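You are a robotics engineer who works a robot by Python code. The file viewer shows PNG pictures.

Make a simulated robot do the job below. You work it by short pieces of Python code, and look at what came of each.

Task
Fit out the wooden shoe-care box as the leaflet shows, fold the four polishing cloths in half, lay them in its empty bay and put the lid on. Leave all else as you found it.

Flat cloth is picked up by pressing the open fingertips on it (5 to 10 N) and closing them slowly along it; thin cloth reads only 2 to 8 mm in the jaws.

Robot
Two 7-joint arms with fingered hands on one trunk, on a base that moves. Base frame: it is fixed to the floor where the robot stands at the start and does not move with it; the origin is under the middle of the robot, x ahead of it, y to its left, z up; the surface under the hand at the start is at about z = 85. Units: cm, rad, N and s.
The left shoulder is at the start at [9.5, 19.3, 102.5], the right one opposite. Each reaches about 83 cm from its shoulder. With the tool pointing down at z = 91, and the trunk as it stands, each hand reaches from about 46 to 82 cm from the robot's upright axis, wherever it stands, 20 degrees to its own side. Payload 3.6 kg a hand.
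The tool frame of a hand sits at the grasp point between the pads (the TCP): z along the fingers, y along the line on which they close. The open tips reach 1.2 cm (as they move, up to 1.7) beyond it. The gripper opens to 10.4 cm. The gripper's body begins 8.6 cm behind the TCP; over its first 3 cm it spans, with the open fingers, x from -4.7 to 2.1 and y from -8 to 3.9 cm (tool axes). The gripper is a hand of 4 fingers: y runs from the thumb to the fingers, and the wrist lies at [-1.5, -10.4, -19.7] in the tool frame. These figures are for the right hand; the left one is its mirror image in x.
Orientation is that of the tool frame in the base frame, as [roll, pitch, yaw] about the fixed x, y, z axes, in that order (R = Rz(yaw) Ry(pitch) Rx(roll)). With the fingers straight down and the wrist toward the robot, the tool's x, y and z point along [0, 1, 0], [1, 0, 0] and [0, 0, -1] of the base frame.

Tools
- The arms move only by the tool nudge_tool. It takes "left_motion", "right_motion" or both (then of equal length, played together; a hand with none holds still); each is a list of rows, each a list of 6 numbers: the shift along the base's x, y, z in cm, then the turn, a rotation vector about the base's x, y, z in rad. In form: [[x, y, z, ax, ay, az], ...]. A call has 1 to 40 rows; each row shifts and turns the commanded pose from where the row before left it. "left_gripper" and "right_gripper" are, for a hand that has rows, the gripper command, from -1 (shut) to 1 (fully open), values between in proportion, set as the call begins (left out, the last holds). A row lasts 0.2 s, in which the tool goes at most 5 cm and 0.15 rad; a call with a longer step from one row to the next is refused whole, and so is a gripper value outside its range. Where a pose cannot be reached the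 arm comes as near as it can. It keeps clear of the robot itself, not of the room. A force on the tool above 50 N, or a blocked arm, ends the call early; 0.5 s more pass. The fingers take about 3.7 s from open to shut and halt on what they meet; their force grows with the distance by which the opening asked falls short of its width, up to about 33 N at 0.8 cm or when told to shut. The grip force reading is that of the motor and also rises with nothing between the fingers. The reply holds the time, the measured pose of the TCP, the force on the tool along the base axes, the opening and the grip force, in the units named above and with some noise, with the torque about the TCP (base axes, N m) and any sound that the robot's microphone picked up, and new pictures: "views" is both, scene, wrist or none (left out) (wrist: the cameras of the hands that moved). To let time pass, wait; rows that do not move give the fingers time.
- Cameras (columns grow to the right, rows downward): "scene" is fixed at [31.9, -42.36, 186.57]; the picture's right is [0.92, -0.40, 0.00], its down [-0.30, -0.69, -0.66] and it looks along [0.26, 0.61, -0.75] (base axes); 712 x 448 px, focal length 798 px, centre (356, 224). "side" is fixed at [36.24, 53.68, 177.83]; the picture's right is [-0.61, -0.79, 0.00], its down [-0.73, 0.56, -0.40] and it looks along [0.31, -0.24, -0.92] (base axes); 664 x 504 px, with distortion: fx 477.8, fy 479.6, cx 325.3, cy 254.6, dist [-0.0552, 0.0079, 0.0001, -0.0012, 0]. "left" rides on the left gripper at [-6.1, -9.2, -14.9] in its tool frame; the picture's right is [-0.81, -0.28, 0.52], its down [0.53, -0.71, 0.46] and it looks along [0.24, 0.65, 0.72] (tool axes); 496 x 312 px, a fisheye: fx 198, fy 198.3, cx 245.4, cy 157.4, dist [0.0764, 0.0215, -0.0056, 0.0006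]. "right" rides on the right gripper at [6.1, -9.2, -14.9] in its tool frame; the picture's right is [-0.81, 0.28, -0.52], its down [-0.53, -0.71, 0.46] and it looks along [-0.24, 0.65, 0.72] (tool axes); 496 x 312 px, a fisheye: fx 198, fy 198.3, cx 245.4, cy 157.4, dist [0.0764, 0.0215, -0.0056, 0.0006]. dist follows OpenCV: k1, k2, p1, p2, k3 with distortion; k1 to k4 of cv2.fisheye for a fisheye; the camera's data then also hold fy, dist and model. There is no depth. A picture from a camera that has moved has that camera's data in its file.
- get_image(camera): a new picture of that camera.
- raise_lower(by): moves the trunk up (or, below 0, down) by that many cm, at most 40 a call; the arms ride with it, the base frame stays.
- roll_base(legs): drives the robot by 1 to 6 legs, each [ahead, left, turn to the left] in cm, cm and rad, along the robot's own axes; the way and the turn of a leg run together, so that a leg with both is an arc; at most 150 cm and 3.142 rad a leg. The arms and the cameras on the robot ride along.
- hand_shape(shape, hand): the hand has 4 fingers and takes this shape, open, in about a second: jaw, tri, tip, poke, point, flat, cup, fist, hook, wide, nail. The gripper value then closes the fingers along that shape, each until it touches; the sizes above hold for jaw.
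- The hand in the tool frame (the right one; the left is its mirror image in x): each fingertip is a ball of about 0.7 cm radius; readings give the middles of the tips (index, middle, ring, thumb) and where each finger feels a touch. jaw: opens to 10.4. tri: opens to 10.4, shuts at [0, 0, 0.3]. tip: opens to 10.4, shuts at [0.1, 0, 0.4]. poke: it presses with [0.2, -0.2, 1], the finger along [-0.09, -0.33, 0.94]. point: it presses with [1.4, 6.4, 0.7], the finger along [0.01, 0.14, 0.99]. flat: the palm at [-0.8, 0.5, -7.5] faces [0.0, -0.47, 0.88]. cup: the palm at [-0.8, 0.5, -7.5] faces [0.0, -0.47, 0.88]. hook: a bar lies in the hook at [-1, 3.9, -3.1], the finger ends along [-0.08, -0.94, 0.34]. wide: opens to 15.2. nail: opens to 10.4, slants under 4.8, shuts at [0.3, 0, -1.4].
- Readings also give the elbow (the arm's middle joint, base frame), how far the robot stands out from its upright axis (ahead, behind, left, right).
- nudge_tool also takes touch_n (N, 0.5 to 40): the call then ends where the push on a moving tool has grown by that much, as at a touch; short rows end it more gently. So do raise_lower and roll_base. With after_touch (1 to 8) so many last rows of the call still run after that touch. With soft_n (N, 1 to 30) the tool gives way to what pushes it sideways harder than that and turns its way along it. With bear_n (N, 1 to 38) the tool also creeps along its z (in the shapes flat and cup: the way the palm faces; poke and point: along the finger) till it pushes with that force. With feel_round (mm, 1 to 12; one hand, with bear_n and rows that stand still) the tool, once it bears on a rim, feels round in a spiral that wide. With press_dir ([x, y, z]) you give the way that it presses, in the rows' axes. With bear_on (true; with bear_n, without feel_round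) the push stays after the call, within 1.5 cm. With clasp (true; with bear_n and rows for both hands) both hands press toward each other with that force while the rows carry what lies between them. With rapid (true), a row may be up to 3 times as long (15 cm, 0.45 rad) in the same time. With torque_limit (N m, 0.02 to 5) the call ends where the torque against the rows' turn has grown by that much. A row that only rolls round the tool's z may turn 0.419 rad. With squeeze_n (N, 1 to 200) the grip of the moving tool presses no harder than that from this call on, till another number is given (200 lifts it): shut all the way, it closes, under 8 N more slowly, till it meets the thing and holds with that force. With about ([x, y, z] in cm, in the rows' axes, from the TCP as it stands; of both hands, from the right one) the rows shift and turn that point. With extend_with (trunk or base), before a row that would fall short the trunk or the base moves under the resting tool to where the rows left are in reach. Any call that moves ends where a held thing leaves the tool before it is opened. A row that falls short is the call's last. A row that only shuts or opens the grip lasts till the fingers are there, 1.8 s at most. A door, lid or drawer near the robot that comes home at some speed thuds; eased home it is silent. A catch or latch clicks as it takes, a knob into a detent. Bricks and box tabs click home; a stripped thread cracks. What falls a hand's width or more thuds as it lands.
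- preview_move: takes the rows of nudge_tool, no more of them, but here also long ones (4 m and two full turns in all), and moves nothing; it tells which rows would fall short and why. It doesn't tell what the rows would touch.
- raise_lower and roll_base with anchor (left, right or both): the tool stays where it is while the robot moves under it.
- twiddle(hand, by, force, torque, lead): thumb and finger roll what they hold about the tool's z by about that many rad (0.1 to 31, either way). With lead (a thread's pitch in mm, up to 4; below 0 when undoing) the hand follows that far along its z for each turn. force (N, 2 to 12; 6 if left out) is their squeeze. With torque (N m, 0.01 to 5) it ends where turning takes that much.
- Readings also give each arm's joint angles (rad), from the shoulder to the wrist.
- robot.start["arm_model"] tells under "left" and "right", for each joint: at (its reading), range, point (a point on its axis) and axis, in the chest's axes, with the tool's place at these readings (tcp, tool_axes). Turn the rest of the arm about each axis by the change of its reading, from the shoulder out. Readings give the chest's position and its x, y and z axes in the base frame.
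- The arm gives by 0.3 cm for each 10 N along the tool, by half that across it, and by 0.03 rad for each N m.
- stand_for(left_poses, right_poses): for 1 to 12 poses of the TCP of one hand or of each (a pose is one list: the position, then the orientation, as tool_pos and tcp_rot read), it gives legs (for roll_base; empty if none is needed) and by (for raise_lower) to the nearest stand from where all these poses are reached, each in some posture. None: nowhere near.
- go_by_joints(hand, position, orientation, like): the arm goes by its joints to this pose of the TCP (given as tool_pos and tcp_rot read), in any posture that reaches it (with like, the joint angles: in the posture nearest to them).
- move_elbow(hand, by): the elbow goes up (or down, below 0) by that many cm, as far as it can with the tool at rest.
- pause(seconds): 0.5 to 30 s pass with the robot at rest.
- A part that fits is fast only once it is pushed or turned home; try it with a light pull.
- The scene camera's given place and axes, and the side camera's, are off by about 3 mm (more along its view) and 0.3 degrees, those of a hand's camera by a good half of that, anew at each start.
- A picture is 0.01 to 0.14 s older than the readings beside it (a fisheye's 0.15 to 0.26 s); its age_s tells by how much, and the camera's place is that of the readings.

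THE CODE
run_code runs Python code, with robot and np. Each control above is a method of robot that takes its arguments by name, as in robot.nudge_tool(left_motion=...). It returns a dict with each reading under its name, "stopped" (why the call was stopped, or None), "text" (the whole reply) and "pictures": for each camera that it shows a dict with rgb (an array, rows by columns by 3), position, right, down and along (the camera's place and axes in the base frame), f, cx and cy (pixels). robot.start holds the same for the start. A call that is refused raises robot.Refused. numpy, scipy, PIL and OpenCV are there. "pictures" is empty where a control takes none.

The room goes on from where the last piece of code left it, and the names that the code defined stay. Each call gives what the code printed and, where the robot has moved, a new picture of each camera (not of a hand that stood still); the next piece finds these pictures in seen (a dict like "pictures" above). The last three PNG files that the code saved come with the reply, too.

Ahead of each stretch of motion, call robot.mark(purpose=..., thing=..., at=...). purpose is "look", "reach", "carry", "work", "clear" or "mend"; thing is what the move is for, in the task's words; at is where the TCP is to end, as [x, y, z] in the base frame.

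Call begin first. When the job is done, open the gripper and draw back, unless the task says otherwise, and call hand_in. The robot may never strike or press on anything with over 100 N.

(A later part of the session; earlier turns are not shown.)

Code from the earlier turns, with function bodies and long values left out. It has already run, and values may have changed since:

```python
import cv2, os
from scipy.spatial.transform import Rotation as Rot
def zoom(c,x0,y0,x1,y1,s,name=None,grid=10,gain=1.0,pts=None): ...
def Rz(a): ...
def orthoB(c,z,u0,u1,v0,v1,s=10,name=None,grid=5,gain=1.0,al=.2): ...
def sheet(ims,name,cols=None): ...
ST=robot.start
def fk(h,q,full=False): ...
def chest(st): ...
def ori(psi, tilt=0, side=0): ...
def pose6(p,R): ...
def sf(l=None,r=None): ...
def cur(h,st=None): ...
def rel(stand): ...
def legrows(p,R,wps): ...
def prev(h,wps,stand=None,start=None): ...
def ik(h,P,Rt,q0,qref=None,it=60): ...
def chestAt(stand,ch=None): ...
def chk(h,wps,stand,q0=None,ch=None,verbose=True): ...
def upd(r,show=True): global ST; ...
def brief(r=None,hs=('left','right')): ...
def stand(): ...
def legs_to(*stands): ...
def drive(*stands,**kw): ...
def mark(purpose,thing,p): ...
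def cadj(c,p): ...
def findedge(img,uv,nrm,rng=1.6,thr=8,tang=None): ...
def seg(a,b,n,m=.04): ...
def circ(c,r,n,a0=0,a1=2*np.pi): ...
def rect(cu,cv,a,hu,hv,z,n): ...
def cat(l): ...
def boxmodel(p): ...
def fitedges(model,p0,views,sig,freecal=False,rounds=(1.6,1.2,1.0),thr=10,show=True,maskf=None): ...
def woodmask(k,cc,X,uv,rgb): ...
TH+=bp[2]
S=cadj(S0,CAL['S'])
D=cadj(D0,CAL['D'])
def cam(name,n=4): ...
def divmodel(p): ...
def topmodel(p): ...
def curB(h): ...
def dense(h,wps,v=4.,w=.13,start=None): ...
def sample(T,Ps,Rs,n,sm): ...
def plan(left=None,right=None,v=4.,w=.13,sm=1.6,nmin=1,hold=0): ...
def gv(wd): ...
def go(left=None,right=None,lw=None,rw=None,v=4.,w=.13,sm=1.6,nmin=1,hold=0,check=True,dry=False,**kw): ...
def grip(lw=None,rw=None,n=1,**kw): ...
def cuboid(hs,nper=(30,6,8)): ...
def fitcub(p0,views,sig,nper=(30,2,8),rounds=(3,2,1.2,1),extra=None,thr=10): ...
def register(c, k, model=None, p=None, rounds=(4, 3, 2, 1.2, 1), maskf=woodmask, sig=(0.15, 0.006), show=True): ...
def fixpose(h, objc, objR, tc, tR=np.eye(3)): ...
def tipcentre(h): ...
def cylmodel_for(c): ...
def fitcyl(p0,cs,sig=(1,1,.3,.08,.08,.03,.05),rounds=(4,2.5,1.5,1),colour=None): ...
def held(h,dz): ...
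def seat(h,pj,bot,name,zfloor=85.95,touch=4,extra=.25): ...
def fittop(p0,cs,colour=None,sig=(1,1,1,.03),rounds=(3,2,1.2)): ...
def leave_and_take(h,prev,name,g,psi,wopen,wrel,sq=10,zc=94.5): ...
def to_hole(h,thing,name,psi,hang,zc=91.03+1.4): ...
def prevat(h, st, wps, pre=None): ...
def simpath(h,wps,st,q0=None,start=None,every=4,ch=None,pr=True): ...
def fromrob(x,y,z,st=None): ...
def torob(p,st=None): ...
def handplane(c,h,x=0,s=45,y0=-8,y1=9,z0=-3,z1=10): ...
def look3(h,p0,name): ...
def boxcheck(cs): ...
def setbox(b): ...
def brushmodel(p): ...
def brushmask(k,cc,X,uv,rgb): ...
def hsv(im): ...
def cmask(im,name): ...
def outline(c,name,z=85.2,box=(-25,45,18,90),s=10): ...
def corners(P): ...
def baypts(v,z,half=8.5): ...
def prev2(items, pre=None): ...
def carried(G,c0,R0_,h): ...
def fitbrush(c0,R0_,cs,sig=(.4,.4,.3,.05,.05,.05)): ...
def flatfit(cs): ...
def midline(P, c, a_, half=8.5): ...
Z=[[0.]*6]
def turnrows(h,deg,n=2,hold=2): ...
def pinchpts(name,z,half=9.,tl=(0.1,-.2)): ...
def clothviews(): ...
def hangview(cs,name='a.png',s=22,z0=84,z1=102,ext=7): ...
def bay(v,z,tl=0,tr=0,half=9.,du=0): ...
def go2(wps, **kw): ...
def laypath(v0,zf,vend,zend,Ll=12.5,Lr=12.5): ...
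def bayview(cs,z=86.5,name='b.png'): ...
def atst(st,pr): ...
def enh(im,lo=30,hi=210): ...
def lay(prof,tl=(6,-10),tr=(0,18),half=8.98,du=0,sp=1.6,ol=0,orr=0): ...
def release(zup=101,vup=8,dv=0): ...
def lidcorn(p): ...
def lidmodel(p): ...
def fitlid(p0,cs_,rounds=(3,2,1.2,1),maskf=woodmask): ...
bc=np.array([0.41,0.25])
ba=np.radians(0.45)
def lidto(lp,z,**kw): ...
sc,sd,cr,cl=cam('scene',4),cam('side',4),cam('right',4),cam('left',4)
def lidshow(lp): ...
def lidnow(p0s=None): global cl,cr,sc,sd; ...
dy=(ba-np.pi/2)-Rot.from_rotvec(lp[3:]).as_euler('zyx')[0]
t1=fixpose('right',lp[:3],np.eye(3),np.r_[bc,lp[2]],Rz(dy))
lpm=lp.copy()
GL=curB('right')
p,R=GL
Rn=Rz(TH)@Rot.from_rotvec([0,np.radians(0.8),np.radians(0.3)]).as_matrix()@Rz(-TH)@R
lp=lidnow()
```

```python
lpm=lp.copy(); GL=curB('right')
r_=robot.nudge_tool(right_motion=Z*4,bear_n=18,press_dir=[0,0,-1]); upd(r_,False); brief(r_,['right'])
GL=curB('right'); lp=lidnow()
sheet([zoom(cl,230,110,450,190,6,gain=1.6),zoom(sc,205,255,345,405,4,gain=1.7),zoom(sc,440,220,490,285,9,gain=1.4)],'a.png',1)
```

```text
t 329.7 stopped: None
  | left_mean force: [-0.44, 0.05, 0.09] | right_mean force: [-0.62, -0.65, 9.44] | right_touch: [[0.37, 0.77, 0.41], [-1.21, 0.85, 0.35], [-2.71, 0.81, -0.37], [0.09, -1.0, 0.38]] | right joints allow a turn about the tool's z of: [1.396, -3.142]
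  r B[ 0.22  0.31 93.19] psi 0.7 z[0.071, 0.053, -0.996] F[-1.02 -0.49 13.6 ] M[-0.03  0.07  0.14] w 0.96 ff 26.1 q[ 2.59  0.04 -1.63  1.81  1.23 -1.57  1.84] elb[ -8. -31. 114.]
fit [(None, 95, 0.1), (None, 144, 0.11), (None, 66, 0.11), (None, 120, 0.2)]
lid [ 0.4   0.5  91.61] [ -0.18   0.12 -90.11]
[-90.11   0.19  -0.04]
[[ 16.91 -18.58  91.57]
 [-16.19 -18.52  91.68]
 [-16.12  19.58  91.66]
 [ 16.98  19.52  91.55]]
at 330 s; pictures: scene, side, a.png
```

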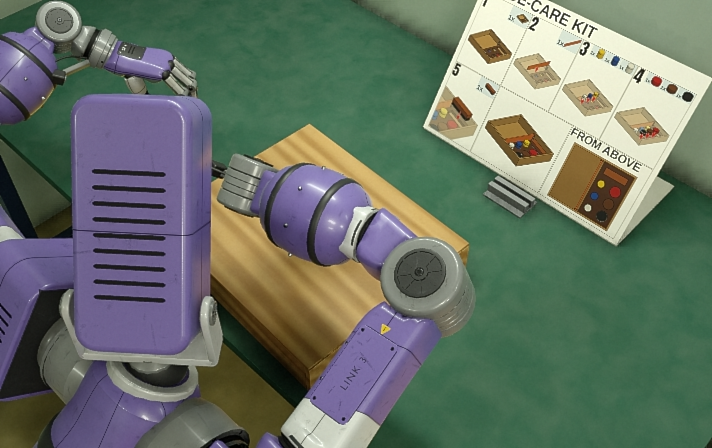

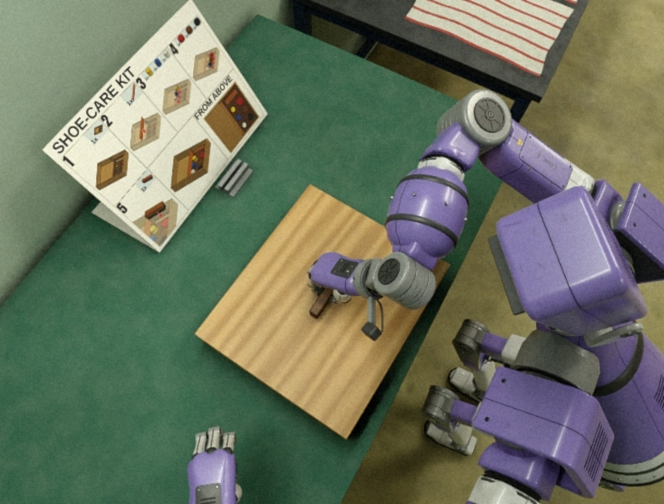

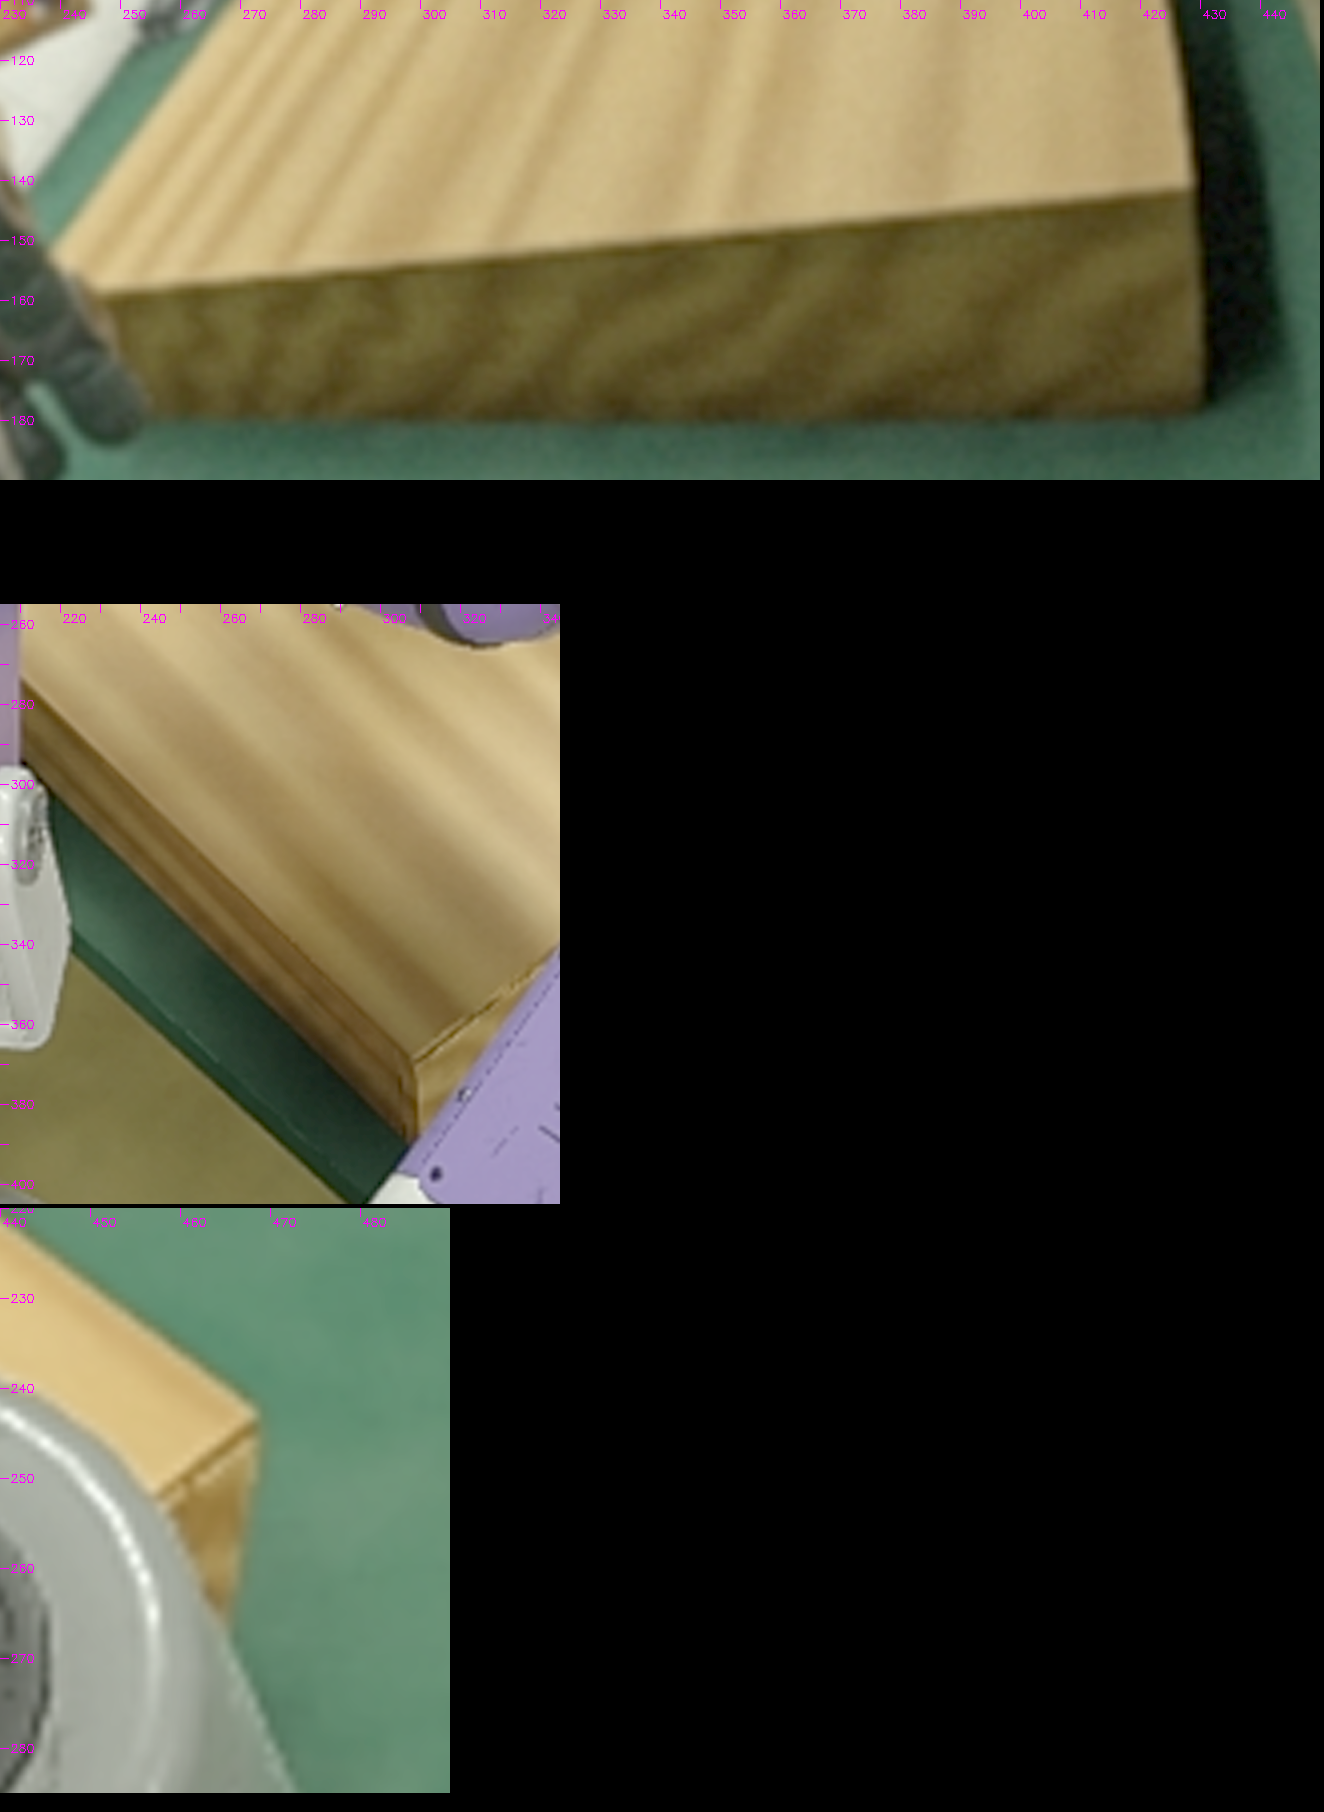

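```python
p,R=curB('right'); end=(np.array([-3,-27,104.]),ori(25,12))
wps=[(p+[0,0,0.35],R,0.08),(p+[0,0,5],R,1.5),(np.array([-1,-10,102.]),ori(10,8),3.5),end+(3.5,)]
chk('right',[x[:2] for x in wps[1:]],stand())
mark('clear','lid',end[0])
go(right=wps,rw=6.0,lw=None)
sc,sd,cr,cl=cam('scene',6),cam('side',6),cam('right',4),cam('left',4)
lp=fitlid(lp,[sc,sd,cl]); print(lidcorn(lp).round(2))
sheet([zoom(sc,190,110,490,410,2.6,gain=1.4),zoom(cr,0,0,496,312,1.8,gain=1.3)],'a.png',2)
```

```text
[ 0.22  0.31 98.19] q [ 2.67  0.05 -1.54  1.74  1.32 -1.61  1.74] err 0.0 elbow [ -9. -31. 117.]
[ -1. -10. 102.] q [ 2.73  0.41 -1.47  2.07  1.35 -1.59  1.55] err 0.0 elbow [-11. -42. 118.]
[ -3. -27. 104.] q [ 2.69  1.13 -1.32  2.35  1.54 -1.36  0.92] err 0.0 elbow [-22. -60. 110.]
t 337.4 stopped: None
  | right joints allow a turn about the tool's z of: [1.396, -3.142]
  r B[ -3.03 -27.13 103.17] psi 24.8 z[0.19, 0.074, -0.979] F[ 0.12 -0.26  0.6 ] M[-0.    0.08  0.05] w 5.93 ff 0.0 q[ 2.57  1.13 -1.21  2.39  1.5  -1.41  0.94] elb[-21. -60. 109.]
fit [(None, 110, 0.1), (None, 160, 0.1), (None, 130, 0.2)]
lid [ 0.63  0.47 91.61] [ -0.12   0.13 -90.18]
[[ 17.12 -18.63  91.56]
 [-15.98 -18.53  91.66]
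 [-15.86  19.57  91.66]
 [ 17.24  19.47  91.57]]
at 337 s; pictures: scene, right, side, a.png
```

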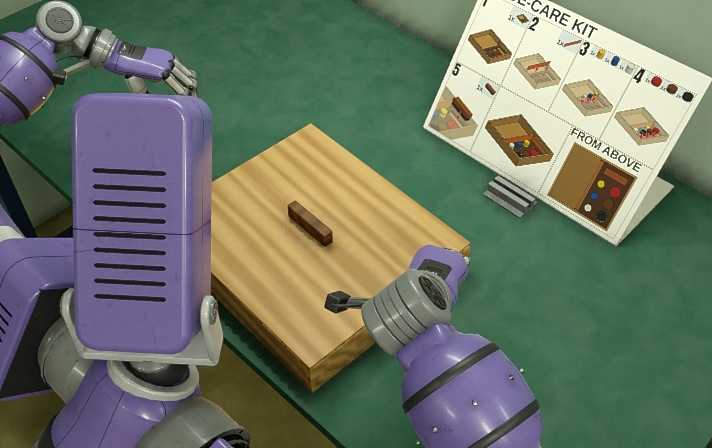

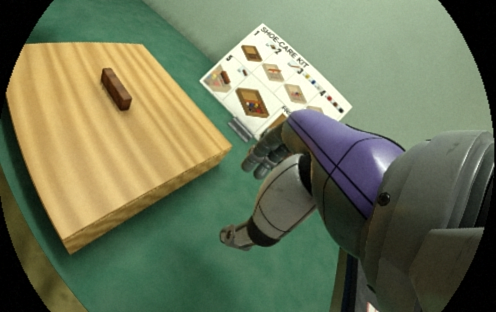

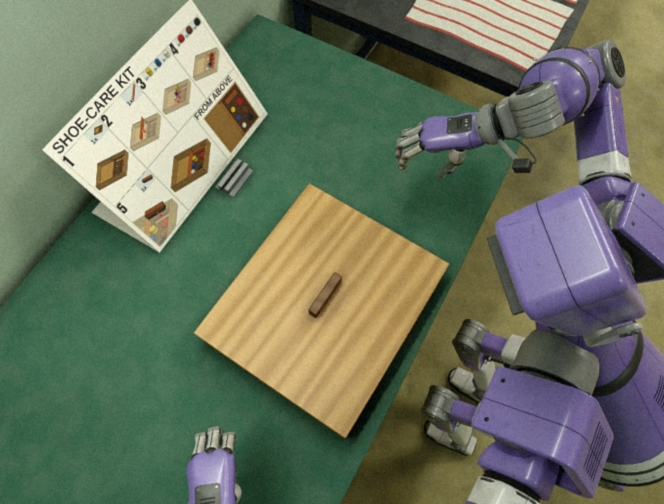

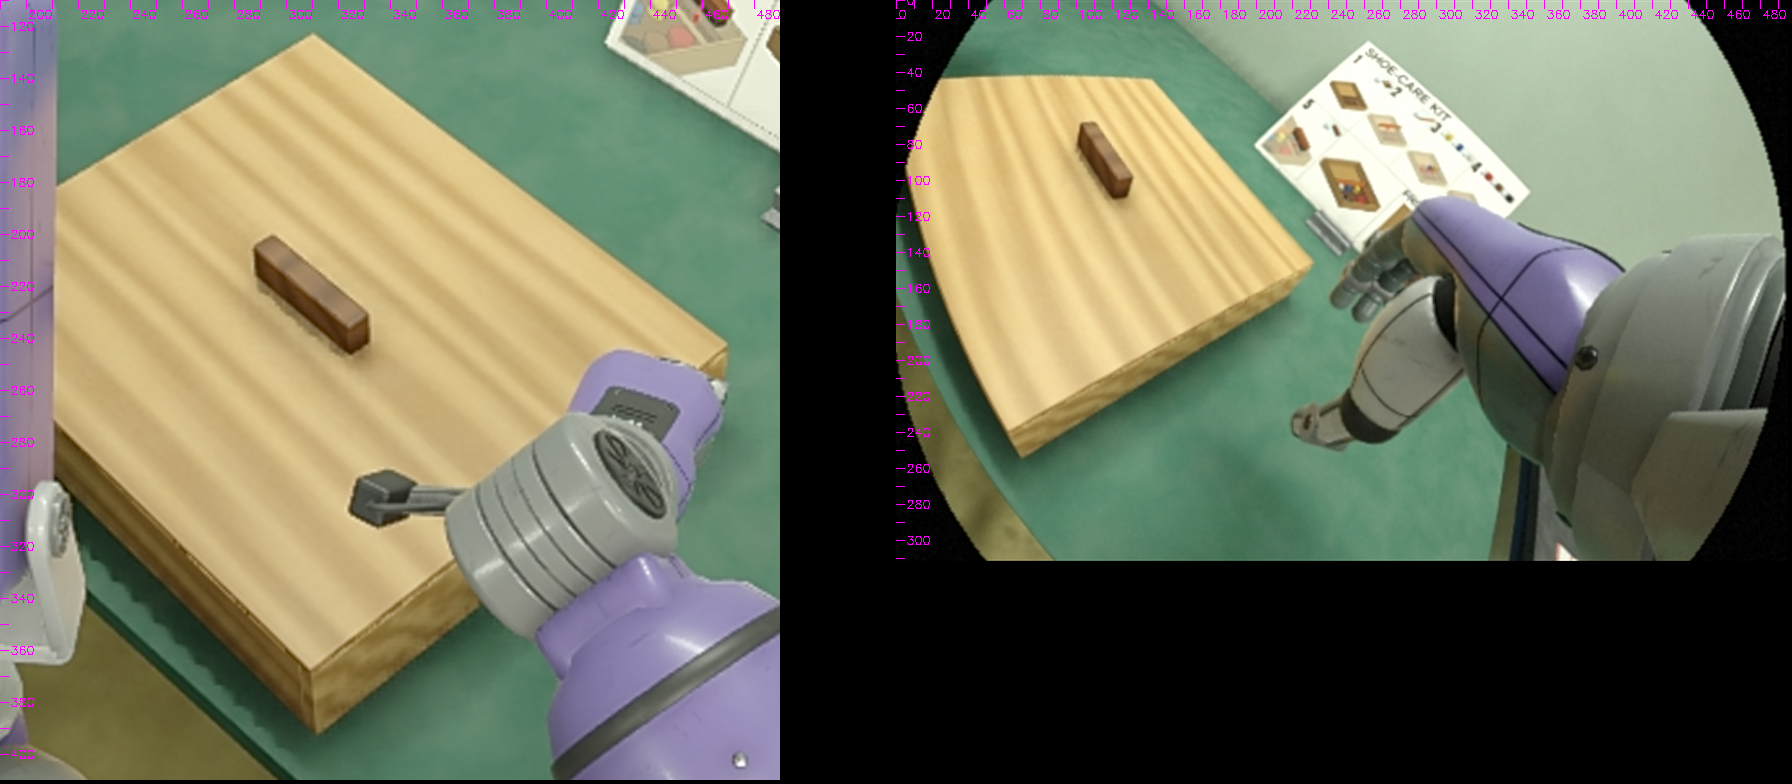

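```python
p,R=curB('left'); end=p+[-4,3,4]
mark('clear','wooden shoe-care box',end)
go(left=[(end,R,1.5)],lw=6.0)
sc,sd=cam('scene',6),cam('side',6)
sheet([S['rgb'],sc['rgb'],cv2.resize(D['rgb'],(712,540)),cv2.resize(sd['rgb'],(712,540))],'a.png',2)
```

```text
t 338.9 stopped: None
  | left joints allow a turn about the tool's z of: [0.524, -4.014]
  l B[ -6.13  34.64 102.09] psi -48.2 z[0.248, -0.274, -0.929] F[-0.16  0.16 -0.2 ] M[-0.03 -0.05 -0.01] w 5.82 ff 0.1 q[ 1.55  1.68 -0.54  1.32  2.48 -1.49 -1.07] elb[-40.  36. 106.]
at 339 s; pictures: scene, left, side, a.png
```

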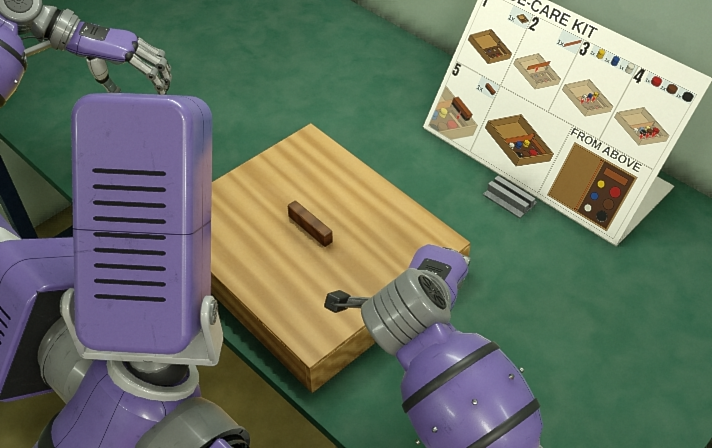

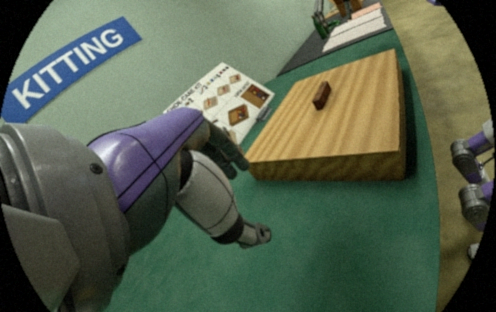

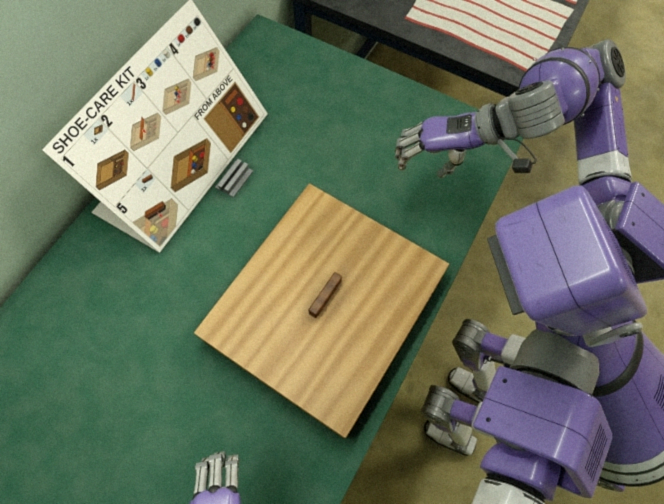

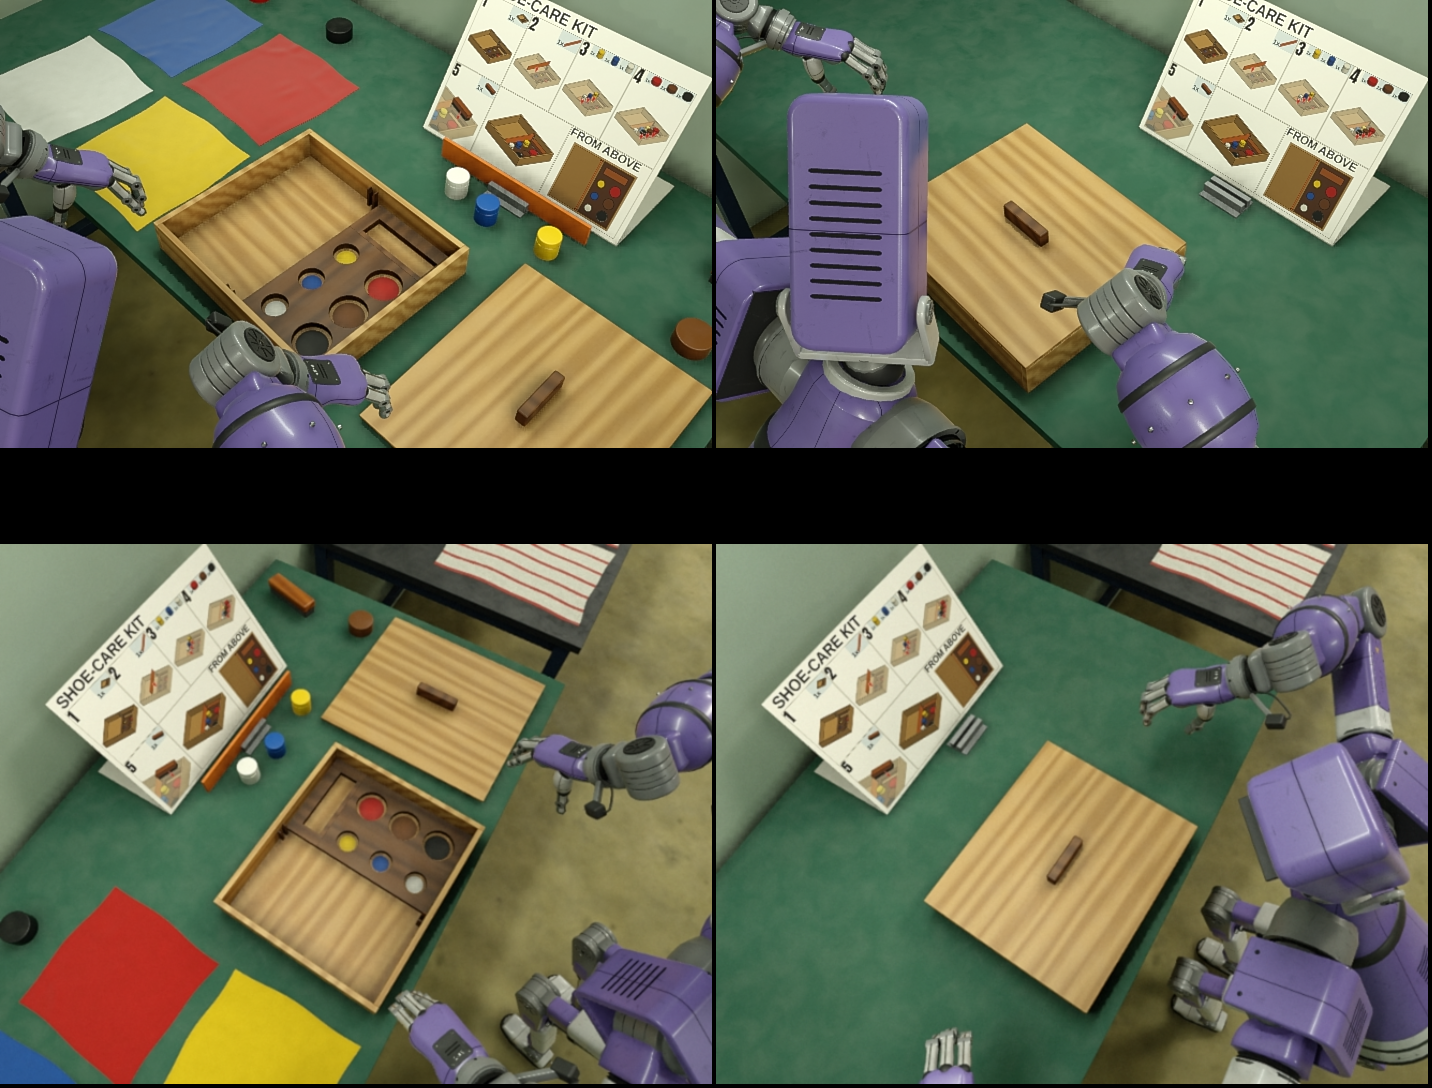

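Request:
hand_in()

```text
Handed in.
```

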